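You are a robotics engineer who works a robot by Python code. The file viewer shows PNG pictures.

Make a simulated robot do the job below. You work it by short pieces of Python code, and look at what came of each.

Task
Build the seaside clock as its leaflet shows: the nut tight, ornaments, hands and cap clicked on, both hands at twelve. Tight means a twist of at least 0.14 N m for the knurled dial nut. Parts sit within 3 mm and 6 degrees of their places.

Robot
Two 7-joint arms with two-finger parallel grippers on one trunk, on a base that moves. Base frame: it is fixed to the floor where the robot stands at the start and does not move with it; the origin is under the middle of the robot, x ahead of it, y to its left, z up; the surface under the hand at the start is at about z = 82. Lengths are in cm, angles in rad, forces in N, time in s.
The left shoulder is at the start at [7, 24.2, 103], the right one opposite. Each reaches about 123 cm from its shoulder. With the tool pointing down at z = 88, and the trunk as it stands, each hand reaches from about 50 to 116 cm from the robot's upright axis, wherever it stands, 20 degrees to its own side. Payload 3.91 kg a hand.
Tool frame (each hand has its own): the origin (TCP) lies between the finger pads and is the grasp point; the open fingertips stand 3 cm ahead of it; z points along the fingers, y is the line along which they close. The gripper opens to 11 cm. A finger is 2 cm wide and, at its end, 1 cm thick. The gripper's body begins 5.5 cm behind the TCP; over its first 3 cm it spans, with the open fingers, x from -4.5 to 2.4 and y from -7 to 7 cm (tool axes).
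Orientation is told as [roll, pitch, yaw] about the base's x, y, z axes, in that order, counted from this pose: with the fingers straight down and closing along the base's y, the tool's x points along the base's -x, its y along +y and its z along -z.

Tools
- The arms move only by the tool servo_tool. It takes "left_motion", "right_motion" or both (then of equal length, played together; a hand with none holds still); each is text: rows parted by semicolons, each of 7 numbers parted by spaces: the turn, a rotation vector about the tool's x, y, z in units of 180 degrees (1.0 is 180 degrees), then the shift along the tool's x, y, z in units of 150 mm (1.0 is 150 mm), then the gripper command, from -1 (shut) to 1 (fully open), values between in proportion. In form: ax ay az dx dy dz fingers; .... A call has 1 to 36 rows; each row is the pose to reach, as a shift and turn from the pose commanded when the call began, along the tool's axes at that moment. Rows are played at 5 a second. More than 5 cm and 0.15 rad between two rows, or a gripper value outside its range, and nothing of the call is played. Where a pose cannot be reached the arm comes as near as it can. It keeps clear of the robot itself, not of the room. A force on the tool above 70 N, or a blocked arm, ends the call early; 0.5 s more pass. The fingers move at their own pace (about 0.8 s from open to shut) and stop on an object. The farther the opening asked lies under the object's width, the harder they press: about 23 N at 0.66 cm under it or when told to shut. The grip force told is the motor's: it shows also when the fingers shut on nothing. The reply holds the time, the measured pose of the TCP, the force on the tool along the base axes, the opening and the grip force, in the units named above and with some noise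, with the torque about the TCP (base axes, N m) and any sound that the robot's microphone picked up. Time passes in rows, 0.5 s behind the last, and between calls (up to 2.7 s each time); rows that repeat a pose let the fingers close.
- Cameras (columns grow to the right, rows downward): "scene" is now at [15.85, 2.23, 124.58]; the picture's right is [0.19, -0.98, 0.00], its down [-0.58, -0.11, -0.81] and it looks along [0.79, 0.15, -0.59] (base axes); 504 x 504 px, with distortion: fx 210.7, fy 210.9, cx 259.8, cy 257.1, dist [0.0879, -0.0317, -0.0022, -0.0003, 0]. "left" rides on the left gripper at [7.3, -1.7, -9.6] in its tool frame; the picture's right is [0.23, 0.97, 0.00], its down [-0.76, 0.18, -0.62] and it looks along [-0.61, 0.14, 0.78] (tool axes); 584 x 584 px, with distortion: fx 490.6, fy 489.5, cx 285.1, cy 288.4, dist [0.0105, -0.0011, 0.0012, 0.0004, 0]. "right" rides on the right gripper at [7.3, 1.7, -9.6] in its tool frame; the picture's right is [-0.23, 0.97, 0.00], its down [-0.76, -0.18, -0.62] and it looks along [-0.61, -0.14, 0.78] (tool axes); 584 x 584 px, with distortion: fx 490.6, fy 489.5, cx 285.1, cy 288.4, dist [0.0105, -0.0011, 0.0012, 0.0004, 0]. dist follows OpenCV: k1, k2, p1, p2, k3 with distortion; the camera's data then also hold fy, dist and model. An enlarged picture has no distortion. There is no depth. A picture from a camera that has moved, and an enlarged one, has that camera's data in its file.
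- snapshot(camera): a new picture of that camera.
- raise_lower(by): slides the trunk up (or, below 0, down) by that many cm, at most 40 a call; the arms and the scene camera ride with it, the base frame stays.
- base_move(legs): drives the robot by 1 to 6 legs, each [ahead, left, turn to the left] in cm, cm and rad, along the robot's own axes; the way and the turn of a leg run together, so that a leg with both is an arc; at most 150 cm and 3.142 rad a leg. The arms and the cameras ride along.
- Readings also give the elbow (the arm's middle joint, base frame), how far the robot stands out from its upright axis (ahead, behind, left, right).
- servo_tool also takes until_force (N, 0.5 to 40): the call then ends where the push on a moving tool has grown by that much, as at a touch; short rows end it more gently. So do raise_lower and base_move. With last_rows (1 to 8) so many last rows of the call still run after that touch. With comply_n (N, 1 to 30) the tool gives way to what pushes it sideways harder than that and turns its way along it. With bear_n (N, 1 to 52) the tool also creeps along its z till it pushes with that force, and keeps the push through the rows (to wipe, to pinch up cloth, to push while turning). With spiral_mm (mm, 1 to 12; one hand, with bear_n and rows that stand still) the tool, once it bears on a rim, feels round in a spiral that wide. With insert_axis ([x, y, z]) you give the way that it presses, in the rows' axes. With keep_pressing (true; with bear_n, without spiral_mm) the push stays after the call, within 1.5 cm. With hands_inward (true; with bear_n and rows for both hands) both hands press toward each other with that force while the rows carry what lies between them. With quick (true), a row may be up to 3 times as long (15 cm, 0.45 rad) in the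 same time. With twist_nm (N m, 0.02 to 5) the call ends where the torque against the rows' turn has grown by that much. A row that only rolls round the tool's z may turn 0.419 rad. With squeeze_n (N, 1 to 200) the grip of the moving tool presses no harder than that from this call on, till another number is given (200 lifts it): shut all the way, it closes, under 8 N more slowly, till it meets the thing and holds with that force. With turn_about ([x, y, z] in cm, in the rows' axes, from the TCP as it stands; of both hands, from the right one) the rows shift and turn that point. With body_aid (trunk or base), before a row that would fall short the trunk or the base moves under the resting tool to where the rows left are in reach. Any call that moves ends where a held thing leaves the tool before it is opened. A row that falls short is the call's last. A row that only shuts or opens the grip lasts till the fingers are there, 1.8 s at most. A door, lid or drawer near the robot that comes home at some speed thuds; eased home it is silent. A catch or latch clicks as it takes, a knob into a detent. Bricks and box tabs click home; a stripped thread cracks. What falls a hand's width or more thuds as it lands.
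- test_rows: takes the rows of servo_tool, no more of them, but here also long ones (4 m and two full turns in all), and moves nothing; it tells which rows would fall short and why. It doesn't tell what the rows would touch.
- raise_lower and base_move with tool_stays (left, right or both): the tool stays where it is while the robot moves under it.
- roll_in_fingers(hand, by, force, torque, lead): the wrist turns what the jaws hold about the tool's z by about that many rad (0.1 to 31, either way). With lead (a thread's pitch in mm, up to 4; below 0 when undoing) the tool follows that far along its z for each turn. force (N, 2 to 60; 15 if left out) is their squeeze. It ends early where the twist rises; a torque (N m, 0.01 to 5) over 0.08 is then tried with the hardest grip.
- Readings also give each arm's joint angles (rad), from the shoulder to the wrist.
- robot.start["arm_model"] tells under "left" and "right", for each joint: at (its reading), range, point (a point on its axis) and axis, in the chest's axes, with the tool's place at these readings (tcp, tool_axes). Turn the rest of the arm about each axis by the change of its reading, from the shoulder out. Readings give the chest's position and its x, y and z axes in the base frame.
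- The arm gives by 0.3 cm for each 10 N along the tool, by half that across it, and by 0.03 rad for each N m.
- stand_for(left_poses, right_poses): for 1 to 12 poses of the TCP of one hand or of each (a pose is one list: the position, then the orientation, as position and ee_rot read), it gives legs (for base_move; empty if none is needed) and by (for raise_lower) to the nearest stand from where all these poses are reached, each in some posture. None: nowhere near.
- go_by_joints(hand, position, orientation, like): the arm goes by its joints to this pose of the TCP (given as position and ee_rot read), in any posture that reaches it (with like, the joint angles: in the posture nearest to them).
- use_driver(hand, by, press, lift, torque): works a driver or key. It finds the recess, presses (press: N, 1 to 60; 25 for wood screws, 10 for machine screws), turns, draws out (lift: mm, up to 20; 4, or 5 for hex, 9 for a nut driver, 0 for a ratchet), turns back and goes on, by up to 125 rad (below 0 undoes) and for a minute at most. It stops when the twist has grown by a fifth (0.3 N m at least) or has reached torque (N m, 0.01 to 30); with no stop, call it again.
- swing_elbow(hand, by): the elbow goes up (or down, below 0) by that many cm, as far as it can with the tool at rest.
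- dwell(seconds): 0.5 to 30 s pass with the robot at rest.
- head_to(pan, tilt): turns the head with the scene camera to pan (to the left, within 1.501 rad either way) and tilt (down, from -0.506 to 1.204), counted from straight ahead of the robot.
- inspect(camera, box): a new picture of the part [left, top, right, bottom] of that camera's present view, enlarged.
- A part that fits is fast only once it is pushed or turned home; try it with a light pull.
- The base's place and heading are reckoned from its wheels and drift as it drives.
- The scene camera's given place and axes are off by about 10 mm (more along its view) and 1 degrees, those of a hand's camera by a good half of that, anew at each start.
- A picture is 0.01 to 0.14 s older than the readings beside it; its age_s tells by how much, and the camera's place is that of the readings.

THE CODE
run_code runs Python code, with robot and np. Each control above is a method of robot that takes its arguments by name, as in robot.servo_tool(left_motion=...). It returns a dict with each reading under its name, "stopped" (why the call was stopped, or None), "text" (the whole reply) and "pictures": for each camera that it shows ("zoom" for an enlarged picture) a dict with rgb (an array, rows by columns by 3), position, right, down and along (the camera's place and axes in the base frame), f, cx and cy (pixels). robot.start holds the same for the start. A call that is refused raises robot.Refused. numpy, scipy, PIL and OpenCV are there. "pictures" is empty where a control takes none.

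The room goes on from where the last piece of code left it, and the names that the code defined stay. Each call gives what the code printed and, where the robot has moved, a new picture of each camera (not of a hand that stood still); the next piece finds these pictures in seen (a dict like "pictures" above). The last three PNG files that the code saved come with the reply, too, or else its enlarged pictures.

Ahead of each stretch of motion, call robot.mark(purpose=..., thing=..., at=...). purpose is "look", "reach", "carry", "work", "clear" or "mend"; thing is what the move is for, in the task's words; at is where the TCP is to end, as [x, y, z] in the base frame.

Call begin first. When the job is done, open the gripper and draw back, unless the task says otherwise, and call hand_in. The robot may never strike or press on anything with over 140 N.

Request:
begin()

```text
The code runs in /workdir/runs/start0.
time_s: 0.0
left_position: [53.98, 50.38, 110.55]
left_ee_rot: [0.0, 0.003, -0.001]
left_ft_force: [0.1, 0.3, -0.8]
left_ft_torque: [-0.04, 0.02, -0.05]
left_grip_width: 10.98
left_gripper_force: 0.0
left_joint angles: [1.911, 1.424, -1.358, 2.077, 1.899, -2.016, 0.733]
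left_elbow: [17.45, 77.11, 107.51]
right_position: [73.62, -6.6, 113.47]
right_ee_rot: [0.0, 0.001, 0.001]
right_ft_force: [0.3, -0.2, -0.6]
right_ft_torque: [0.03, -0.01, 0.02]
right_grip_width: 10.99
right_gripper_force: 0.2
right_joint angles: [1.707, 0.52, -1.169, 1.7, -1.382, 2.011, -1.897]
right_elbow: [54.68, -48.17, 111.26]
trunk travel left (down, up): [-47.5, 46.5]
robot x, y, heading: [-0.12, 0.03, 0.002]
stands out: [79.5, 27.0, 86.0, 57.1]
chest position: [0.88, 0.34, 102.86]
chest axes: [[1.0, 0.0, -0.0082], [0.0, 1.0, -0.0029], [0.0082, 0.0029, 1.0]]
head pan, tilt: [0.188, 0.623]
at 0 s; pictures: scene, right, left
```

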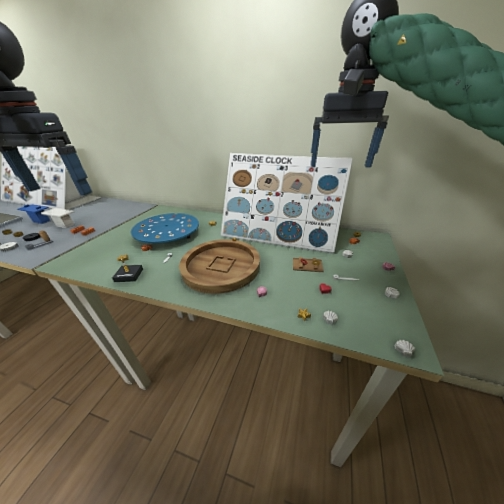

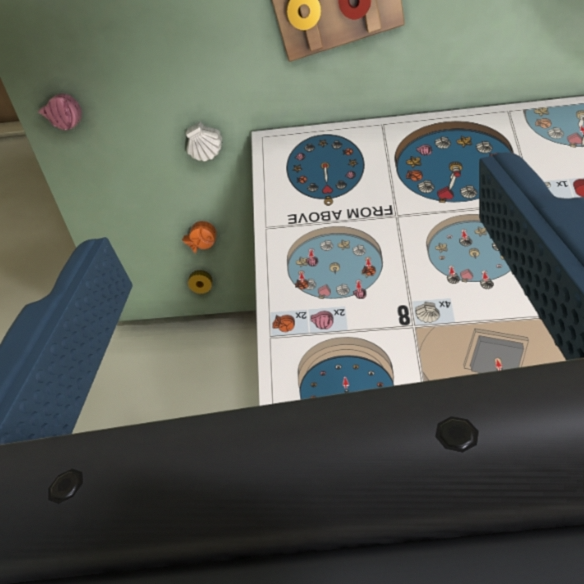

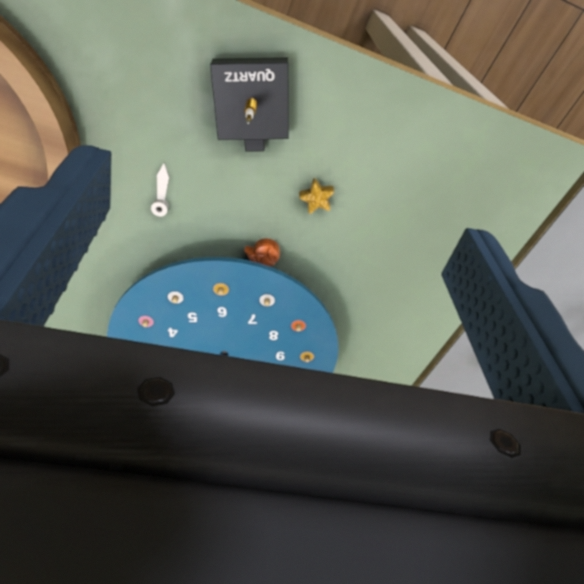

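```python
import numpy as np, json
from PIL import Image
print(robot.start.keys())
for k,v in robot.start.items():
    if k not in('pictures','text'): print(k, v)
for k,p in robot.start['pictures'].items():
    print(k,{a:(b if a!='rgb' else b.shape) for a,b in p.items()})
r=robot.inspect(camera='scene',box=[215,140,360,260])
print({a:(b if a!='rgb' else b.shape) for a,b in r['pictures']['zoom'].items()})
print(r['text'])
```

```text
dict_keys(['stopped', 'text', 'time_s', 'left_position', 'left_ee_rot', 'left_ft_force', 'left_ft_torque', 'left_grip_width', 'left_gripper_force', 'left_joint angles', 'left_elbow', 'right_position', 'right_ee_rot', 'right_ft_force', 'right_ft_torque', 'right_grip_width', 'right_gripper_force', 'right_joint angles', 'right_elbow', 'trunk travel left (down, up)', 'robot x, y, heading', 'stands out', 'chest position', 'chest axes', 'head pan, tilt', 'pictures', 'arm_model'])
stopped None
time_s 0.0
left_position [53.98, 50.38, 110.55]
left_ee_rot [0.0, 0.003, -0.001]
left_ft_force [0.1, 0.3, -0.8]
left_ft_torque [-0.04, 0.02, -0.05]
left_grip_width 10.98
left_gripper_force 0.0
left_joint angles [1.911, 1.424, -1.358, 2.077, 1.899, -2.016, 0.733]
left_elbow [17.45, 77.11, 107.51]
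right_position [73.62, -6.6, 113.47]
right_ee_rot [0.0, 0.001, 0.001]
right_ft_force [0.3, -0.2, -0.6]
right_ft_torque [0.03, -0.01, 0.02]
right_grip_width 10.99
right_gripper_force 0.2
right_joint angles [1.707, 0.52, -1.169, 1.7, -1.382, 2.011, -1.897]
right_elbow [54.68, -48.17, 111.26]
trunk travel left (down, up) [-47.5, 46.5]
robot x, y, heading [-0.12, 0.03, 0.002]
stands out [79.5, 27.0, 86.0, 57.1]
chest position [0.88, 0.34, 102.86]
chest axes [[1.0, 0.0, -0.0082], [0.0, 1.0, -0.0029], [0.0082, 0.0029, 1.0]]
head pan, tilt [0.188, 0.623]
arm_model {'left': {'at': [1.91166, 1.42454, -1.35752, 2.07694, 1.89839, -2.01551, 0.73234], 'range': [[-1.15192, 2.96706], [-0.40143, 2.56563], [-2.56563, 2.56563], [0.03491, 2.51327], [-2.86234, 2.86234], [-2.00713, 2.00713], [-3.00197, 3.00197]], 'point': [[6.15, 15.29, 0.17], [6.15, 23.95, 0.19], [8.37, 40.0, 1.05], [16.66, 76.91, 5.01], [29.23, 70.19, 13.12], [51.8, 49.64, 27.97], [51.88, 49.66, 22.47]], 'axis': [[0.0, -1.0, -0.0029], [-0.3421, -0.0027, 0.9397], [-0.1369, -0.9892, -0.0527], [0.5312, -0.0284, -0.8468], [-0.6649, 0.6055, -0.4374], [-0.6681, -0.7439, -0.0142], [-0.0155, -0.0052, 0.9999]], 'slides': [False, False, False, False, False, False, False], 'tcp': [52.09, 49.73, 8.97], 'tool_axes': [[-0.9999, -0.0004, -0.0155], [-0.0005, 1.0, 0.0052], [0.0155, 0.0052, -0.9999]]}, 'right': {'at': [1.70763, 0.52028, -1.16989, 1.69995, -1.38265, 2.01149, -1.8963], 'range': [[-1.15192, 2.96706], [-0.40143, 2.56563], [-2.56563, 2.56563], [0.03491, 2.51327], [-2.86234, 2.86234], [-2.00713, 2.00713], [-3.00197, 3.00197]], 'point': [[6.15, -15.89, 0.08], [6.15, -24.55, 0.05], [20.08, -32.62, 2.07], [54.05, -48.49, 8.45], [61.92, -36.28, 16.07], [71.51, -7.26, 30.83], [71.59, -7.24, 25.34]], 'axis': [[0.0, -1.0, -0.0029], [0.1446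, 0.0029, -0.9895], [0.8586, -0.4975, 0.124], [-0.3251, -0.3413, 0.882], [0.2825, 0.855, 0.435], [-0.9474, 0.3199, -0.0134], [0.0157, 0.0046, -0.9999]], 'slides': [False, False, False, False, False, False, False], 'tcp': [71.81, -7.17, 11.84], 'tool_axes': [[-0.9999, 0.0, -0.0157], [0.0, 1.0, 0.0046], [0.0157, 0.0046, -0.9999]]}}
scene {'position': array([ 15.85,   2.23, 124.58]), 'right': array([ 0.1869, -0.9824,  0.0013]), 'down': array([-0.5796, -0.1114, -0.8073]), 'along': array([ 0.7932,  0.1501, -0.5902]), 'f': 210.7, 'cx': 259.8, 'cy': 257.1, 'fy': 210.9, 'dist': array([ 0.0879, -0.0317, -0.0022, -0.0003,  0.    ]), 'model': 'radial', 'age_s': 0.045, 'rgb': (504, 504, 3)}
right {'position': array([ 66.42,  -4.79, 123.01]), 'right': array([ 0.227 ,  0.9738, -0.0013]), 'down': array([ 0.7629, -0.177 ,  0.6218]), 'along': array([ 0.6054, -0.1422, -0.7832]), 'f': 490.6, 'cx': 285.1, 'cy': 288.4, 'fy': 489.5, 'dist': array([ 0.0105, -0.0011,  0.0012,  0.0004,  0.    ]), 'model': 'radial', 'age_s': 0.022, 'rgb': (584, 584, 3)}
left {'position': array([ 46.53,  48.69, 120.36]), 'right': array([-2.276e-01,  9.737e-01,  6.000e-04]), 'down': array([0.7624, 0.1779, 0.622 ]), 'along': array([ 0.6056,  0.1421, -0.7829]), 'f': 490.6, 'cx': 285.1, 'cy': 288.4, 'fy': 489.5, 'dist': array([ 0.0105, -0.0011,  0.0012,  0.0004,  0.    ]), 'model': 'radial', 'age_s': 0.026, 'rgb': (584, 584, 3)}
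{'position': array([ 15.85,   2.23, 124.58]), 'right': array([ 0.1869, -0.9824,  0.0013]), 'down': array([-0.5796, -0.1114, -0.8073]), 'along': array([ 0.7932,  0.1501, -0.5902]), 'f': 741.7, 'cx': 157.0, 'cy': 447.1, 'age_s': 0.045, 'rgb': (504, 504, 3)}
3.52 times; it has an f, cx and cy of its own
at 0 s; pictures: 002_zoom.png
```

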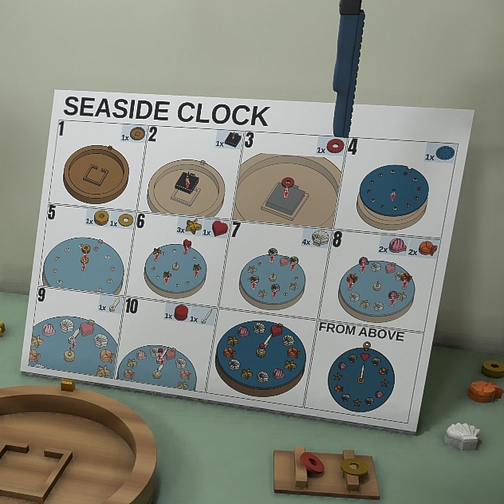

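```python
import cv2
def zoom(cam,box,name=None,scale=None):
    r=robot.inspect(camera=cam,box=box)
    p=r['pictures']['zoom']
    if name:
        im=Image.fromarray(p['rgb'])
        if scale: im=im.resize((int(im.width*scale),int(im.height*scale)),Image.LANCZOS)
        im.save(name)
    return p
z1=zoom('scene',[226,163,290,227],'a1.png',2)
z2=zoom('scene',[284,165,348,229],'a2.png',2)
z3=zoom('scene',[220,190,284,254],'a3.png',2)
```

```text
at 0 s; pictures: a1.png, a2.png, a3.png
```

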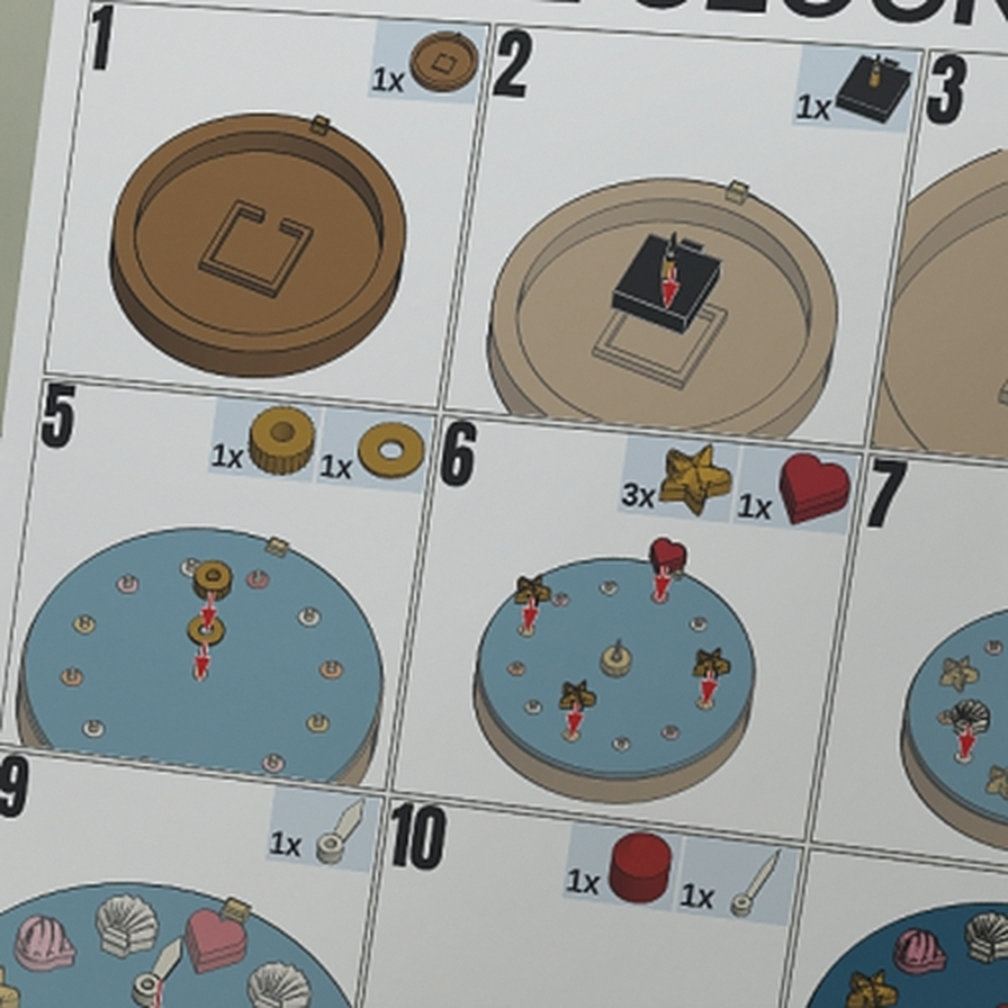

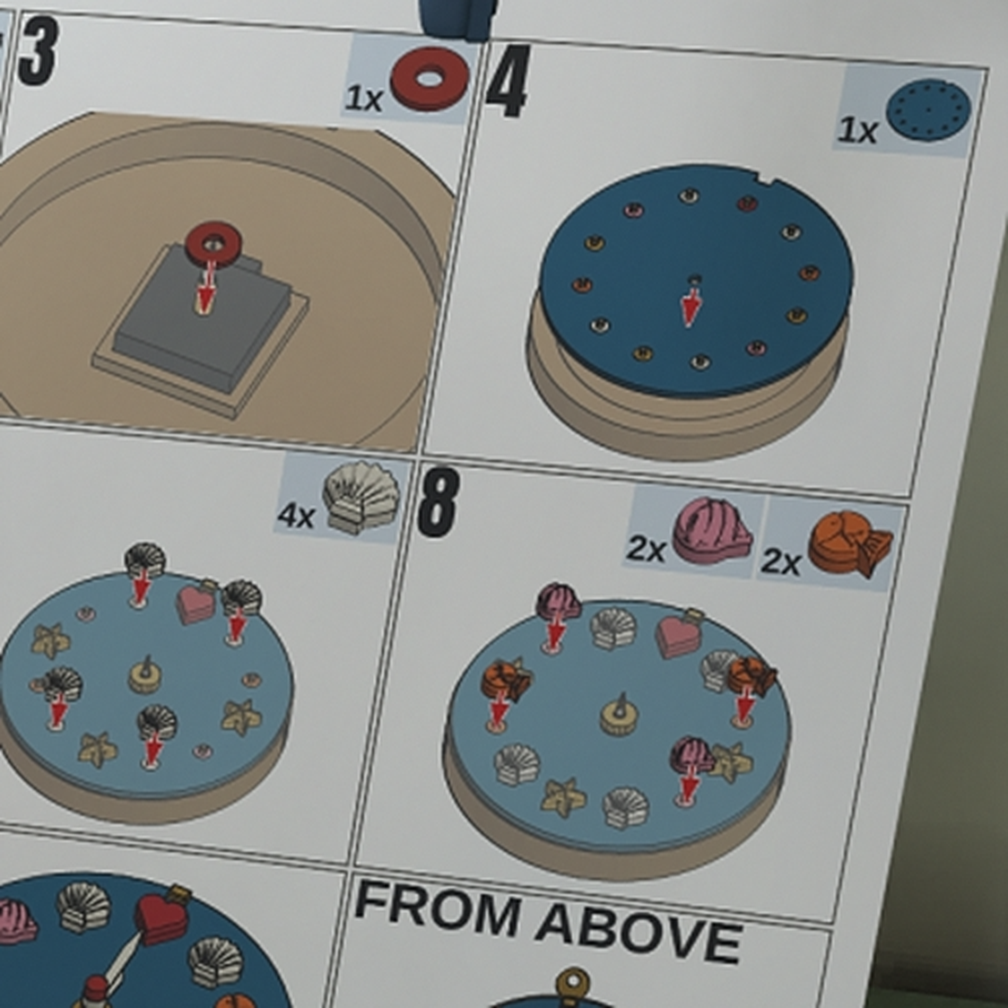

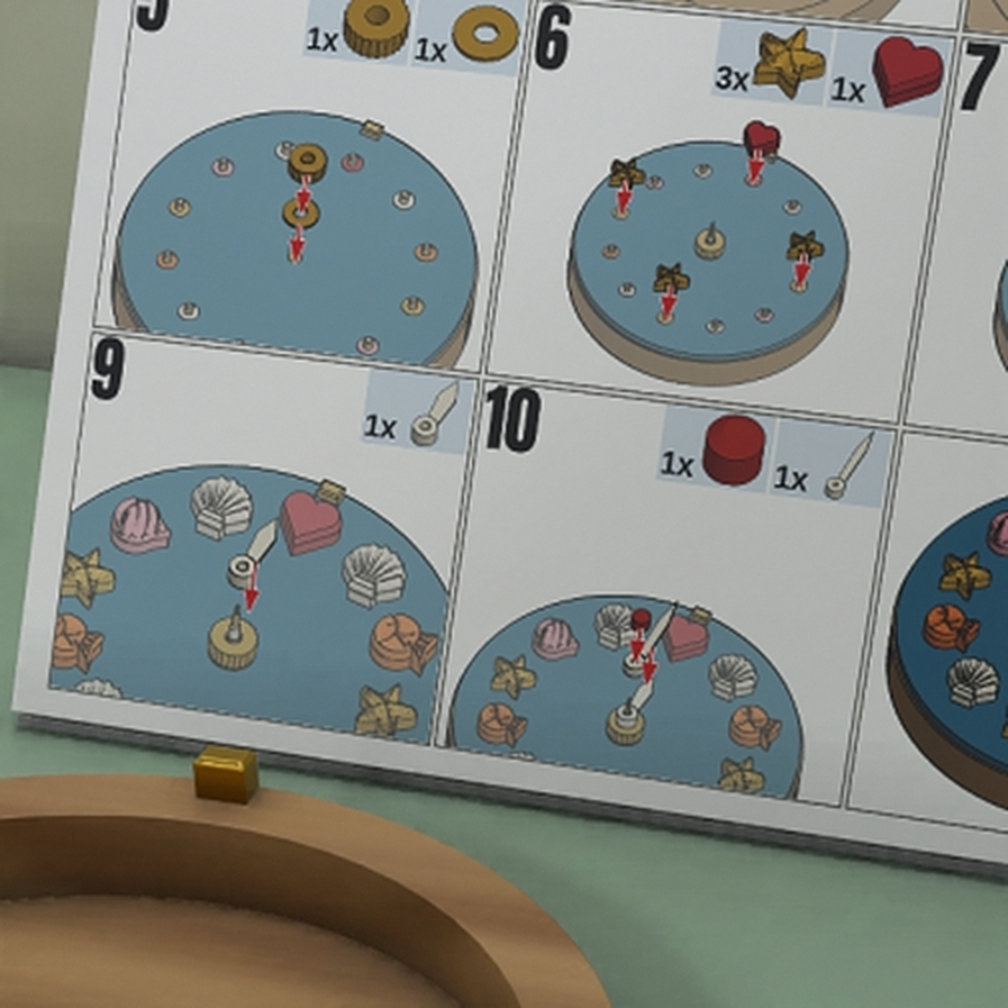

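```python
z1=zoom('scene',[274,212,338,256],'a1.png',2)
z2=zoom('right',[270,115,400,235],'a2.png',2)
z3=zoom('right',[385,105,525,225],'a3.png',2)
```

```text
at 0 s; pictures: a1.png, a2.png, a3.png
```

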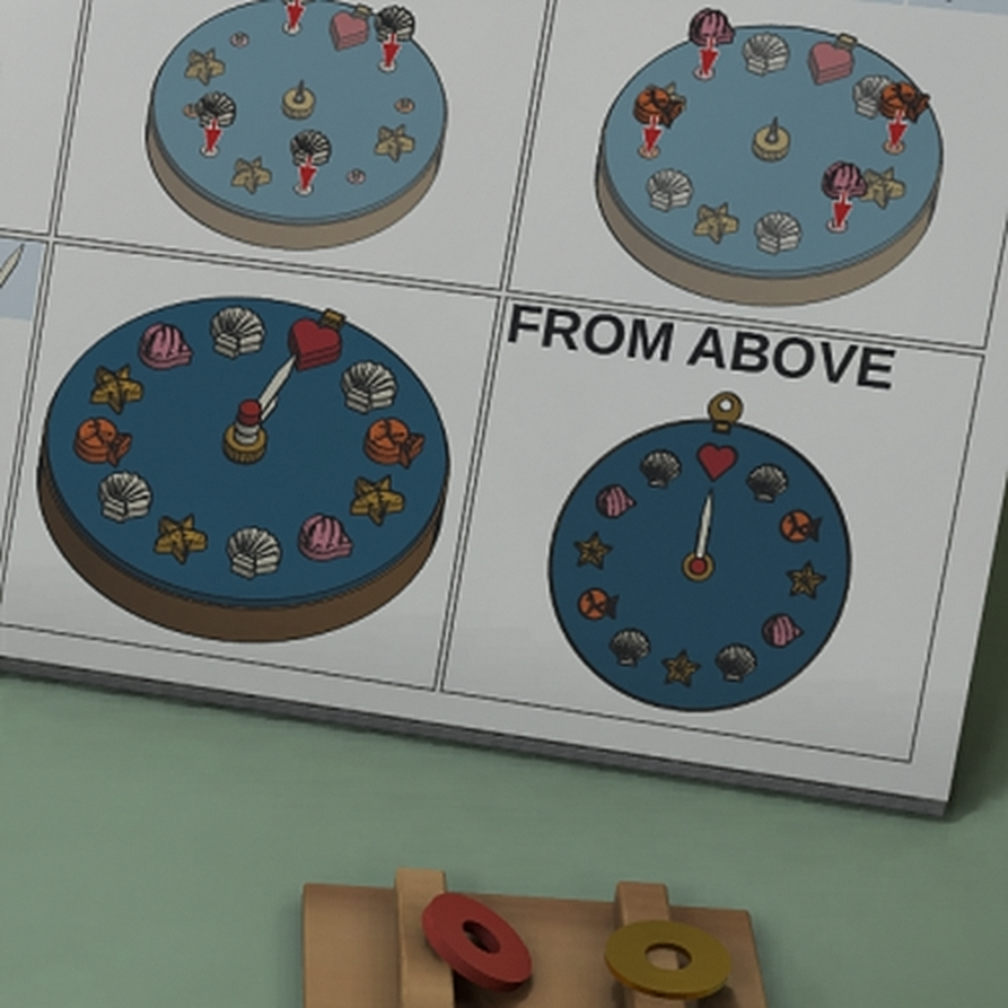

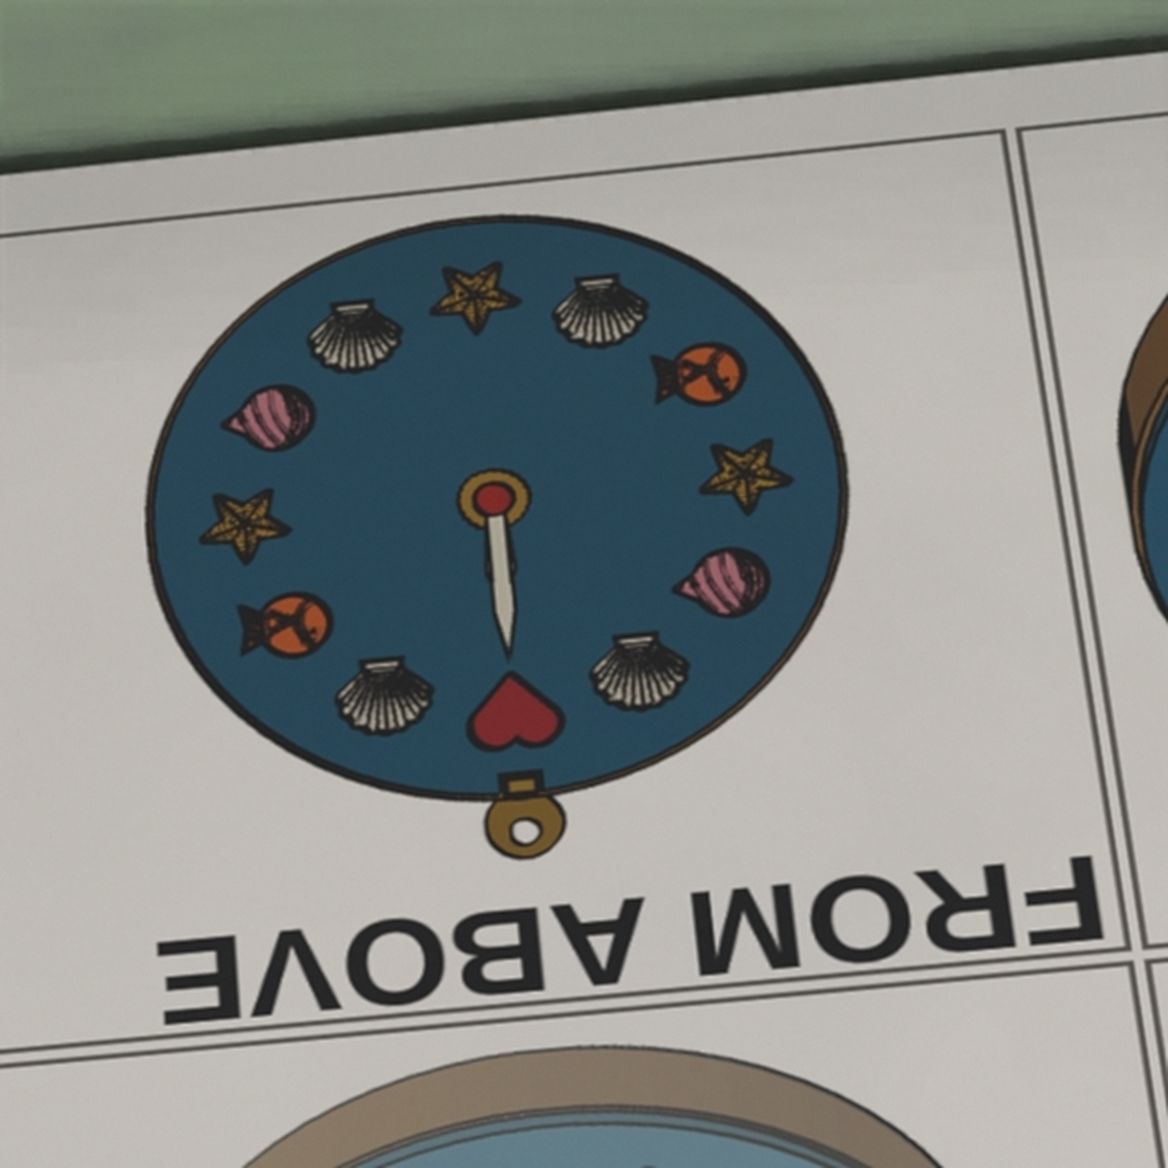

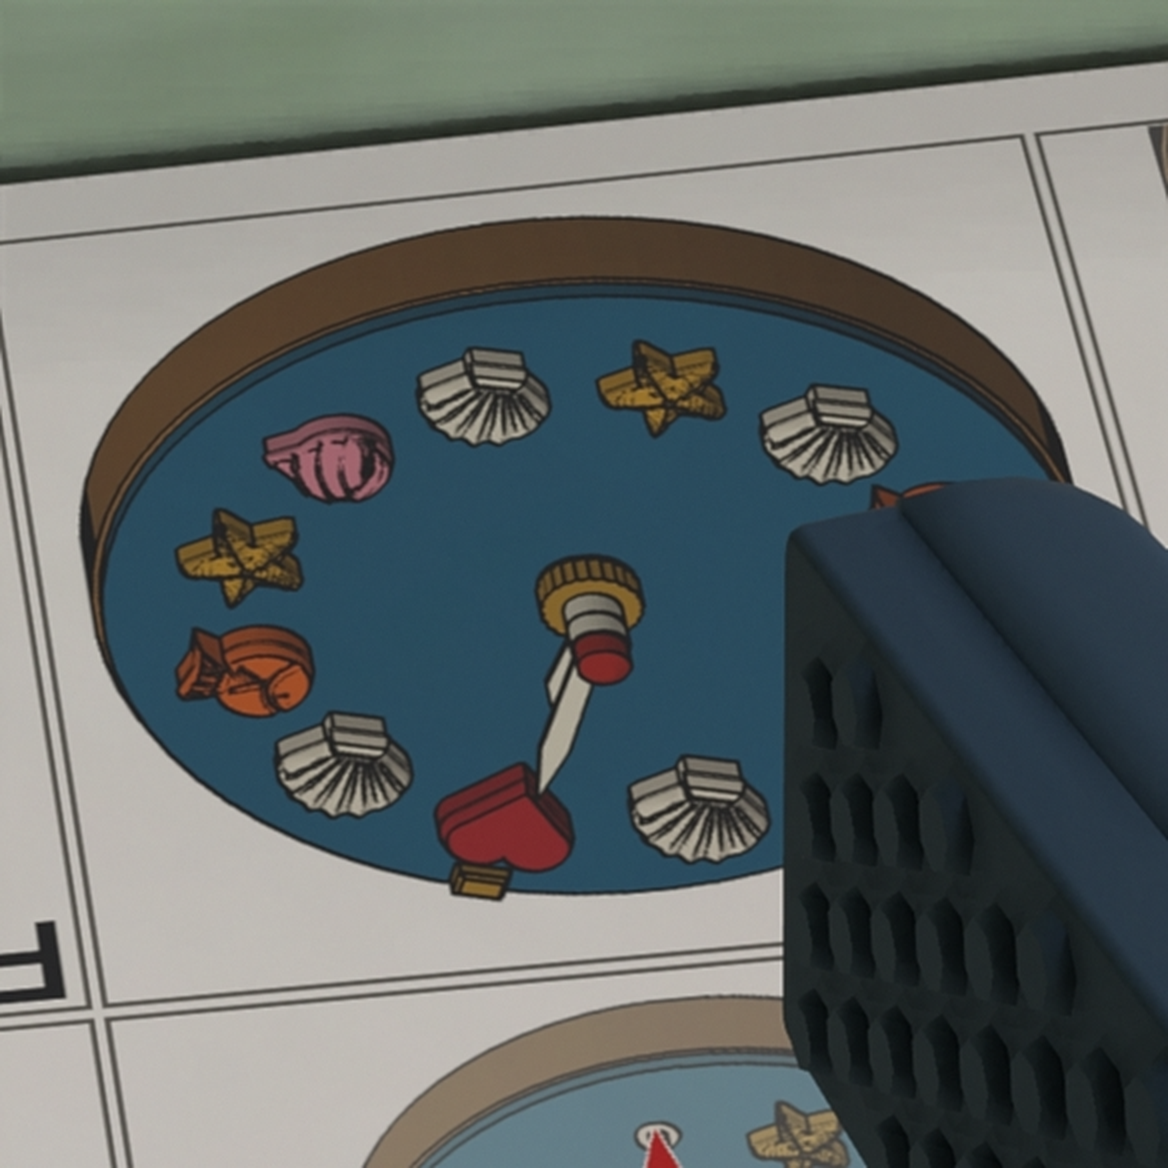

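```python
z1=zoom('scene',[105,200,205,300],'a1.png',2)
z2=zoom('scene',[172,210,272,310],'a2.png',2)
z3=zoom('scene',[285,225,425,365],'a3.png',2)
```

```text
at 0 s; pictures: a1.png, a2.png, a3.png
```

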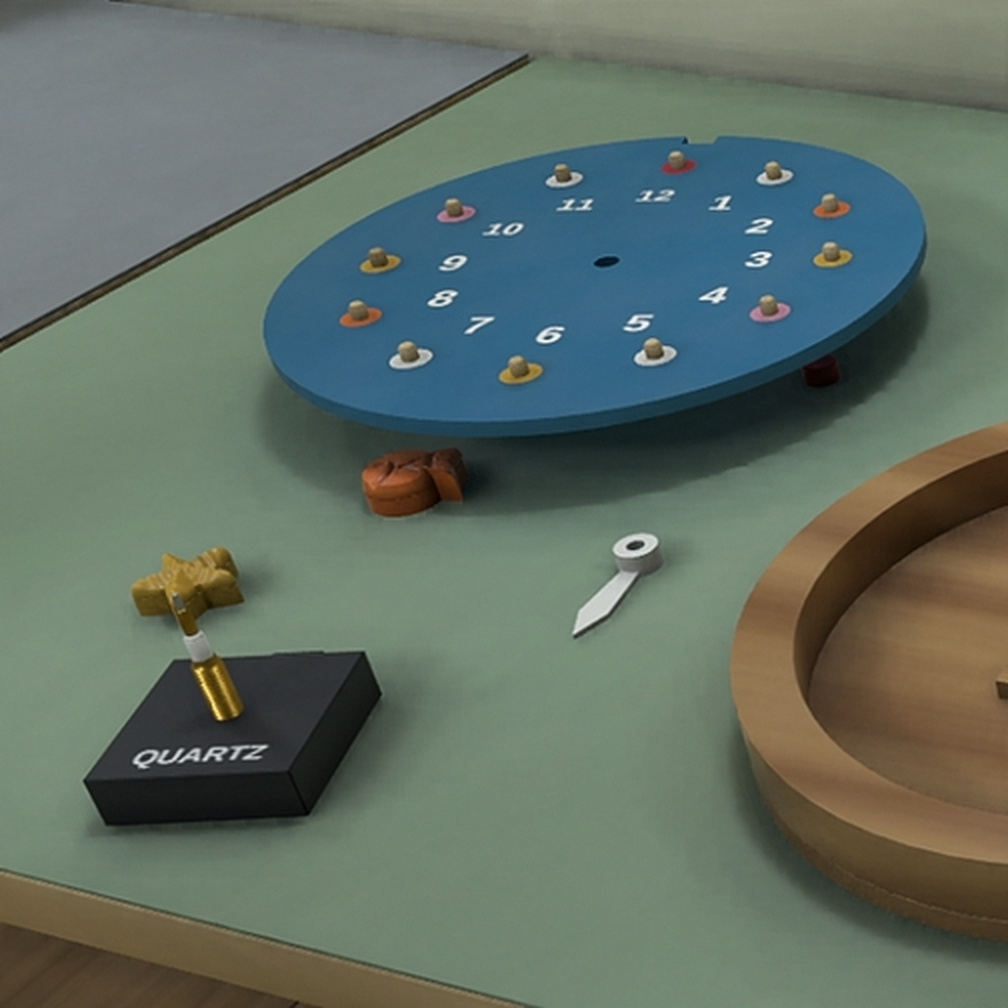

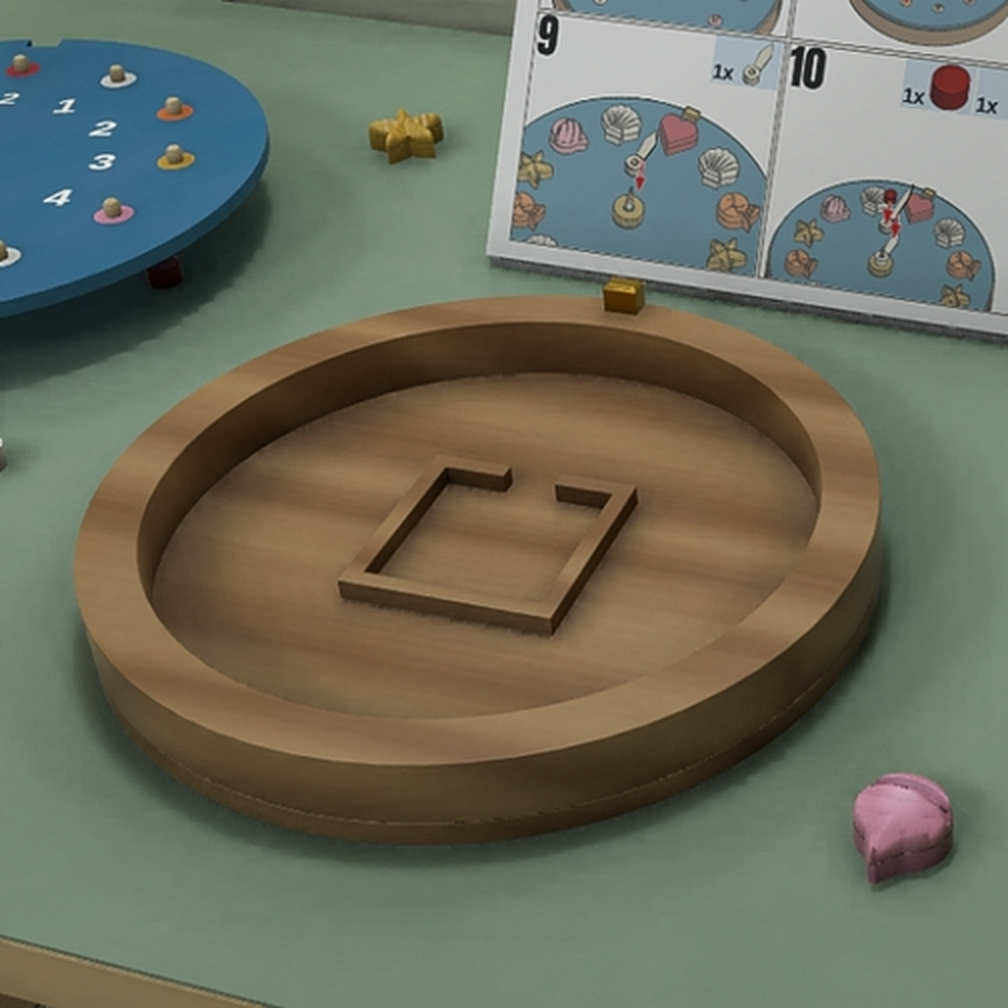

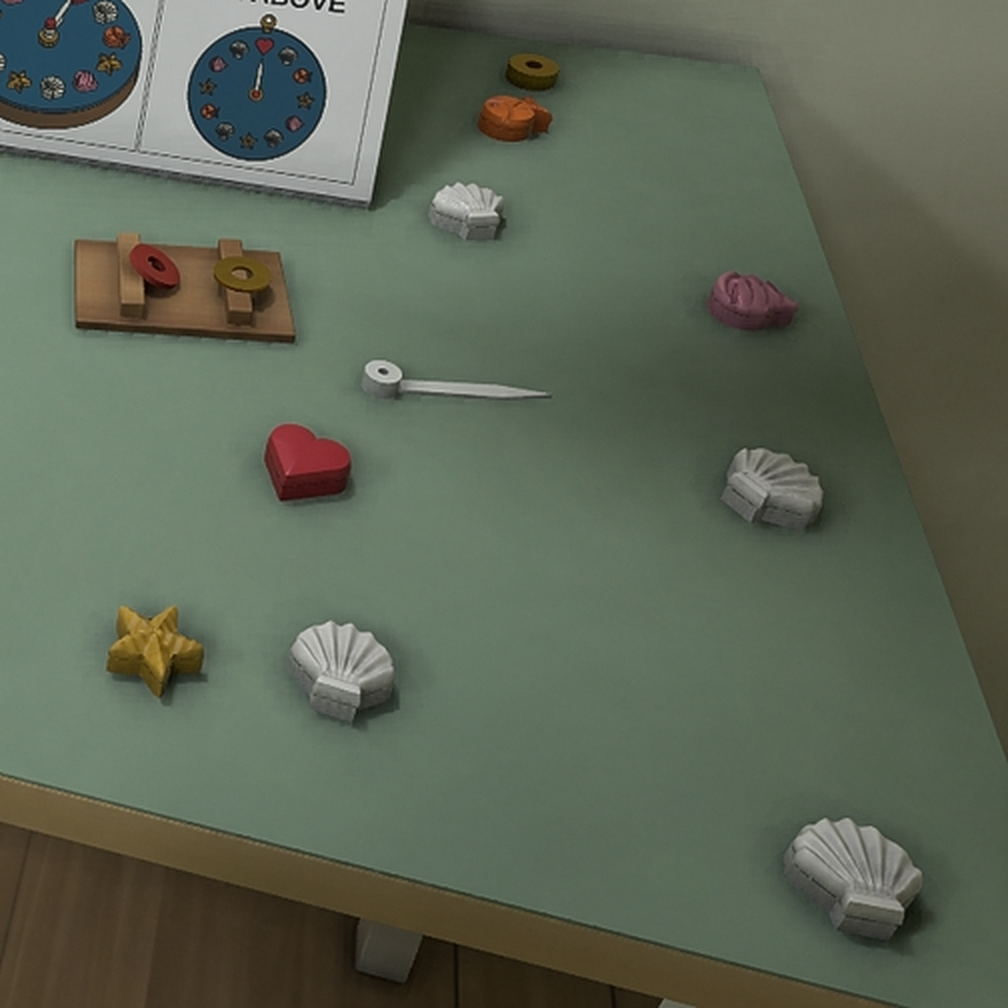

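```python
from scipy.spatial.transform import Rotation as Rot
def ray(p,u,v):
    if 'dist' in p and p.get('dist') is not None:
        K=np.array([[p['f'],0,p['cx']],[0,p.get('fy',p['f']),p['cy']],[0,0,1]])
        xy=cv2.undistortPoints(np.array([[[u,v]]],float),K,np.array(p['dist']))[0,0]
    else:
        xy=np.array([(u-p['cx'])/p['f'],(v-p['cy'])/p.get('fy',p['f'])])
    d=np.array(p['along'])+xy[0]*np.array(p['right'])+xy[1]*np.array(p['down'])
    return np.array(p['position'],float),d/np.linalg.norm(d)
def onz(p,u,v,z):
    o,d=ray(p,u,v); return o+d*(z-o[2])/d[2]
def proj(p,X):
    X=np.atleast_2d(X)-np.array(p['position'])
    c=np.stack([X@np.array(p['right']),X@np.array(p['down']),X@np.array(p['along'])],1)
    x=c[:,0]/c[:,2];y=c[:,1]/c[:,2]
    if p.get('dist') is not None:
        k1,k2,p1,p2,k3=p['dist'];r2=x*x+y*y;k=1+k1*r2+k2*r2*r2+k3*r2**3
        x,y=x*k+2*p1*x*y+p2*(r2+2*x*x),y*k+p1*(r2+2*y*y)+2*p2*x*y
    return np.stack([x*p['f']+p['cx'],y*p.get('fy',p['f'])+p['cy']],1)
def tri(rays):
    A=np.zeros((3,3));b=np.zeros(3)
    for o,d in rays:
        M=np.eye(3)-np.outer(d,d);A+=M;b+=M@o
    X=np.linalg.solve(A,b)
    return X,[round(float(np.linalg.norm((np.eye(3)-np.outer(d,d))@(X-o))),3) for o,d in rays]
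np.set_printoptions(precision=3,suppress=True)
S0=robot.start['pictures']
z1=zoom('scene',[290,250,328,280],'a1.png',2)
z2=zoom('right',[265,0,410,75],'a2.png',2)
z3=zoom('left',[100,150,350,380],'a3.png',2)
for n,(u,v) in dict(case=(220,262),mov=(128,272),dial=(165,226),hour=(168,256),cap=(186,237),star1=(123,258),fish1=(146,247),star2=(212,223),conch1=(262,292),rest=(308,264),minute=(338,277),heart=(325,288),star3=(304,314),sc1=(330,317),sc2=(404,347),sc3=(392,292),sc4=(347,254),conch2=(389,266),fish2=(354,240),nut=(357,234),lfL=(220,237),lfR=(335,253),lfTL=(230,152),lfTR=(352,157),tabNR=(442,375),tabFR=(388,233),tabNL=(35,271),tabFL=(157,206)).items():
    print(n,onz(S0['scene'],u,v,82.5))
```

```text
case [67.278 25.196 82.5  ]
mov [57.422 50.334 82.5  ]
dial [86.327 55.479 82.5  ]
hour [67.166 43.247 82.5  ]
cap [79.847 43.161 82.5  ]
star1 [63.41  56.579 82.5  ]
fish1 [70.68  53.463 82.5  ]
star2 [92.886 37.75  82.5  ]
conch1 [56.52   9.292 82.5  ]
rest [71.622 -3.05  82.5  ]
minute [ 66.927 -11.742  82.5  ]
heart [61.439 -7.734 82.5  ]
star3 [51.183 -2.162 82.5  ]
sc1 [51.526 -8.289 82.5  ]
sc2 [ 46.804 -22.558  82.5  ]
sc3 [ 63.398 -25.072  82.5  ]
sc4 [ 79.722 -15.926  82.5  ]
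conch2 [ 75.306 -27.566  82.5  ]
fish2 [ 89.622 -19.648  82.5  ]
nut [ 94.474 -21.466  82.5  ]
lfL [82.419 30.512 82.5  ]
lfR [ 79.599 -12.044  82.5  ]
lfTL [239.542  74.724  82.5  ]
lfTR [234.883 -39.253  82.5  ]
tabNR [ 42.171 -27.354  82.5  ]
tabFR [ 97.254 -33.033  82.5  ]
tabNL [52.939 76.391 82.5  ]
tabFL [104.271  69.999  82.5  ]
at 0 s; pictures: a1.png, a2.png, a3.png
```

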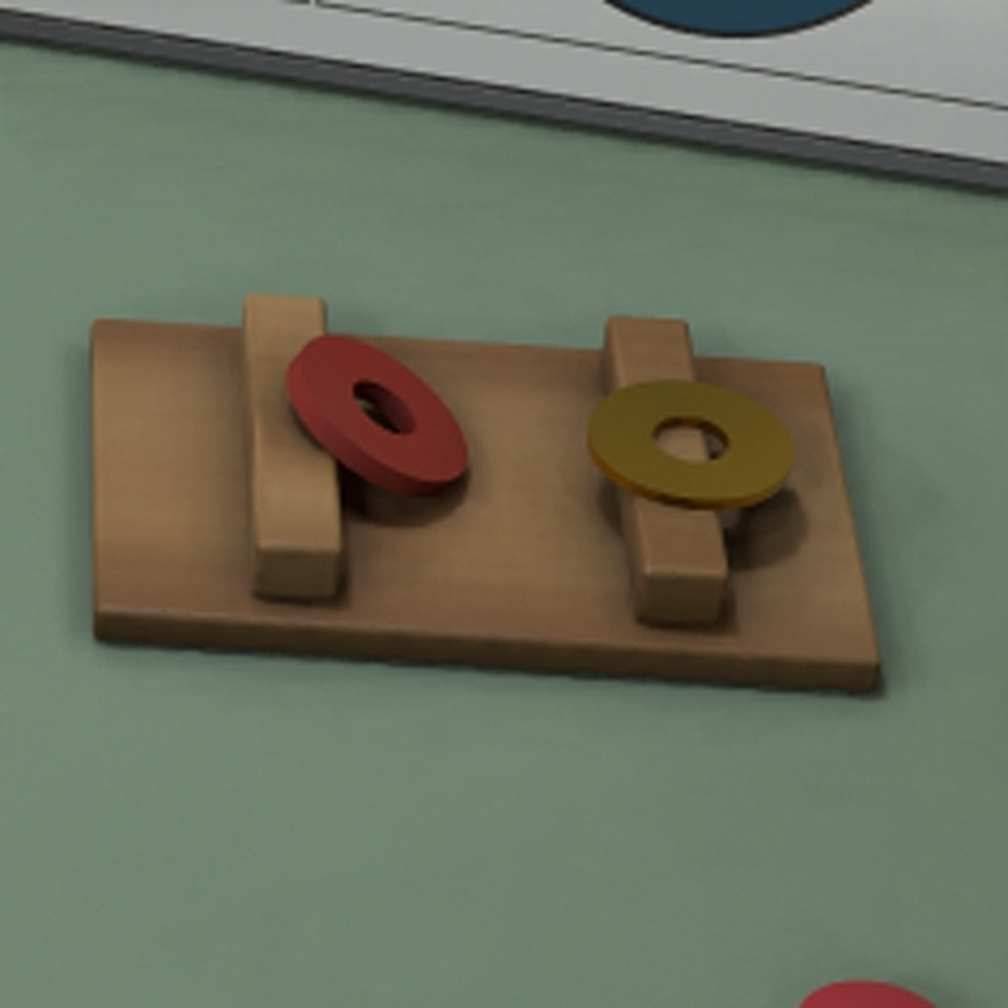

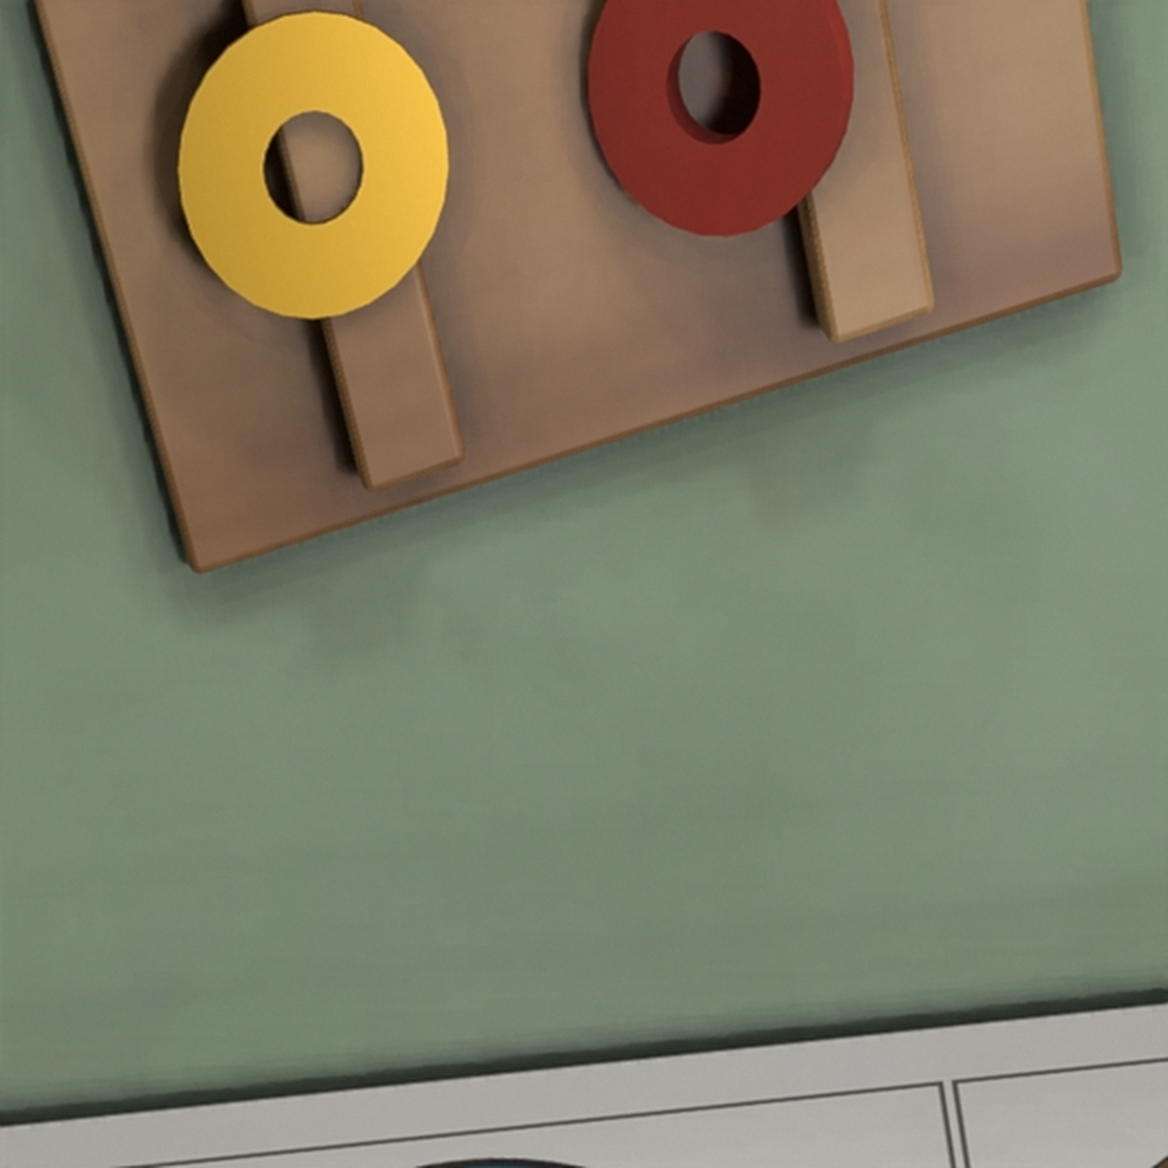

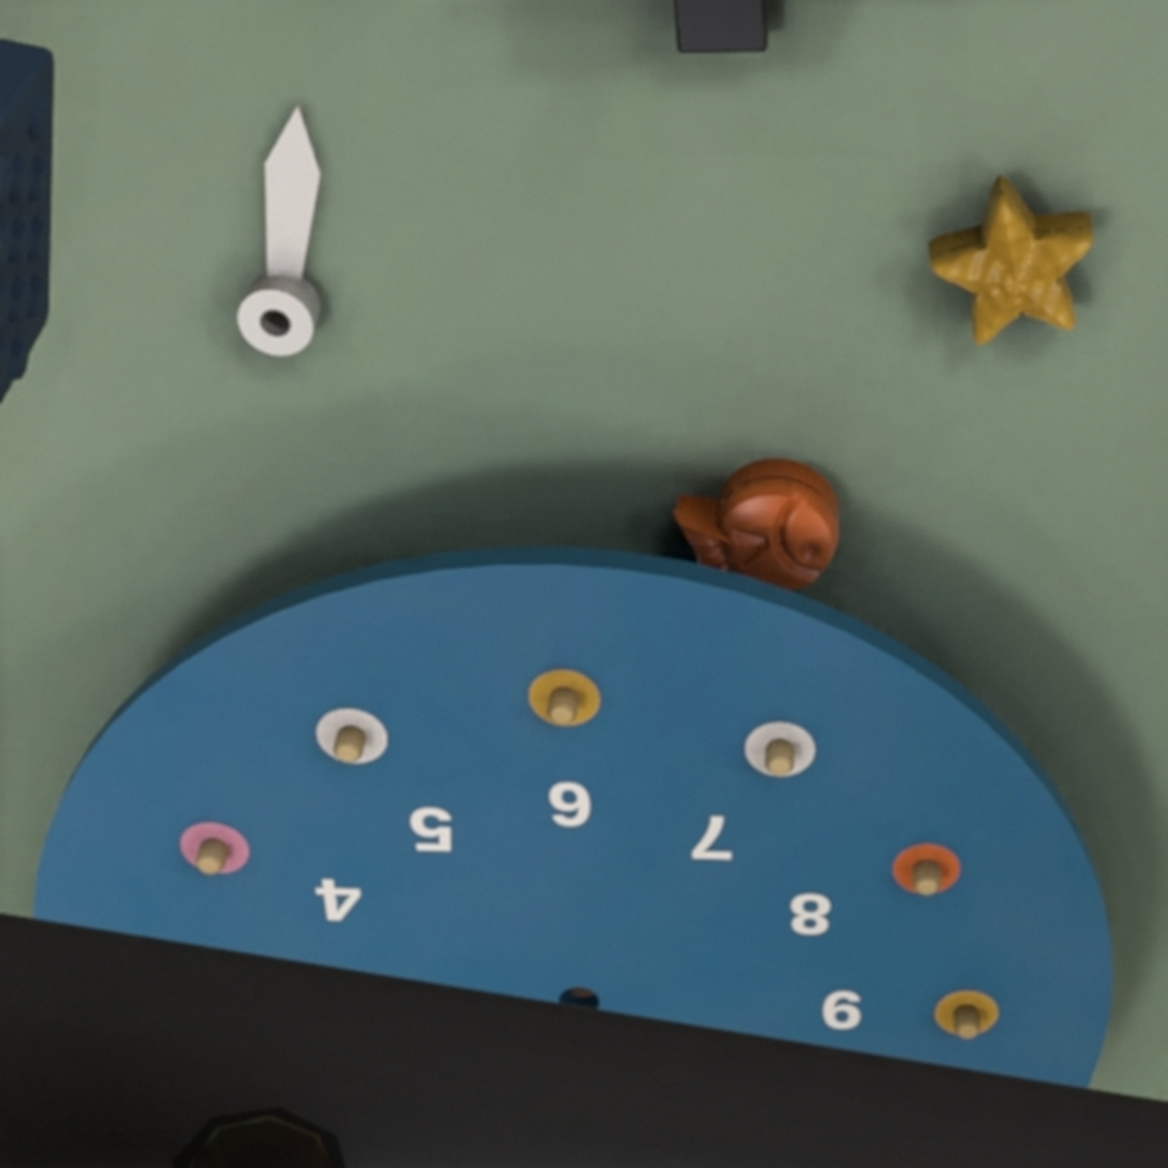

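```python
import time
z1=zoom('scene',[270,0,450,180],'a1.png',2)
z2=zoom('scene',[0,30,190,220],'a2.png',2)
z3=zoom('left',[195,50,305,160],'a3.png',2)
print([m for m in dir(robot) if not m.startswith('_')])
```

```text
['Refused', 'start']
at 0 s; pictures: a1.png, a2.png, a3.png
```

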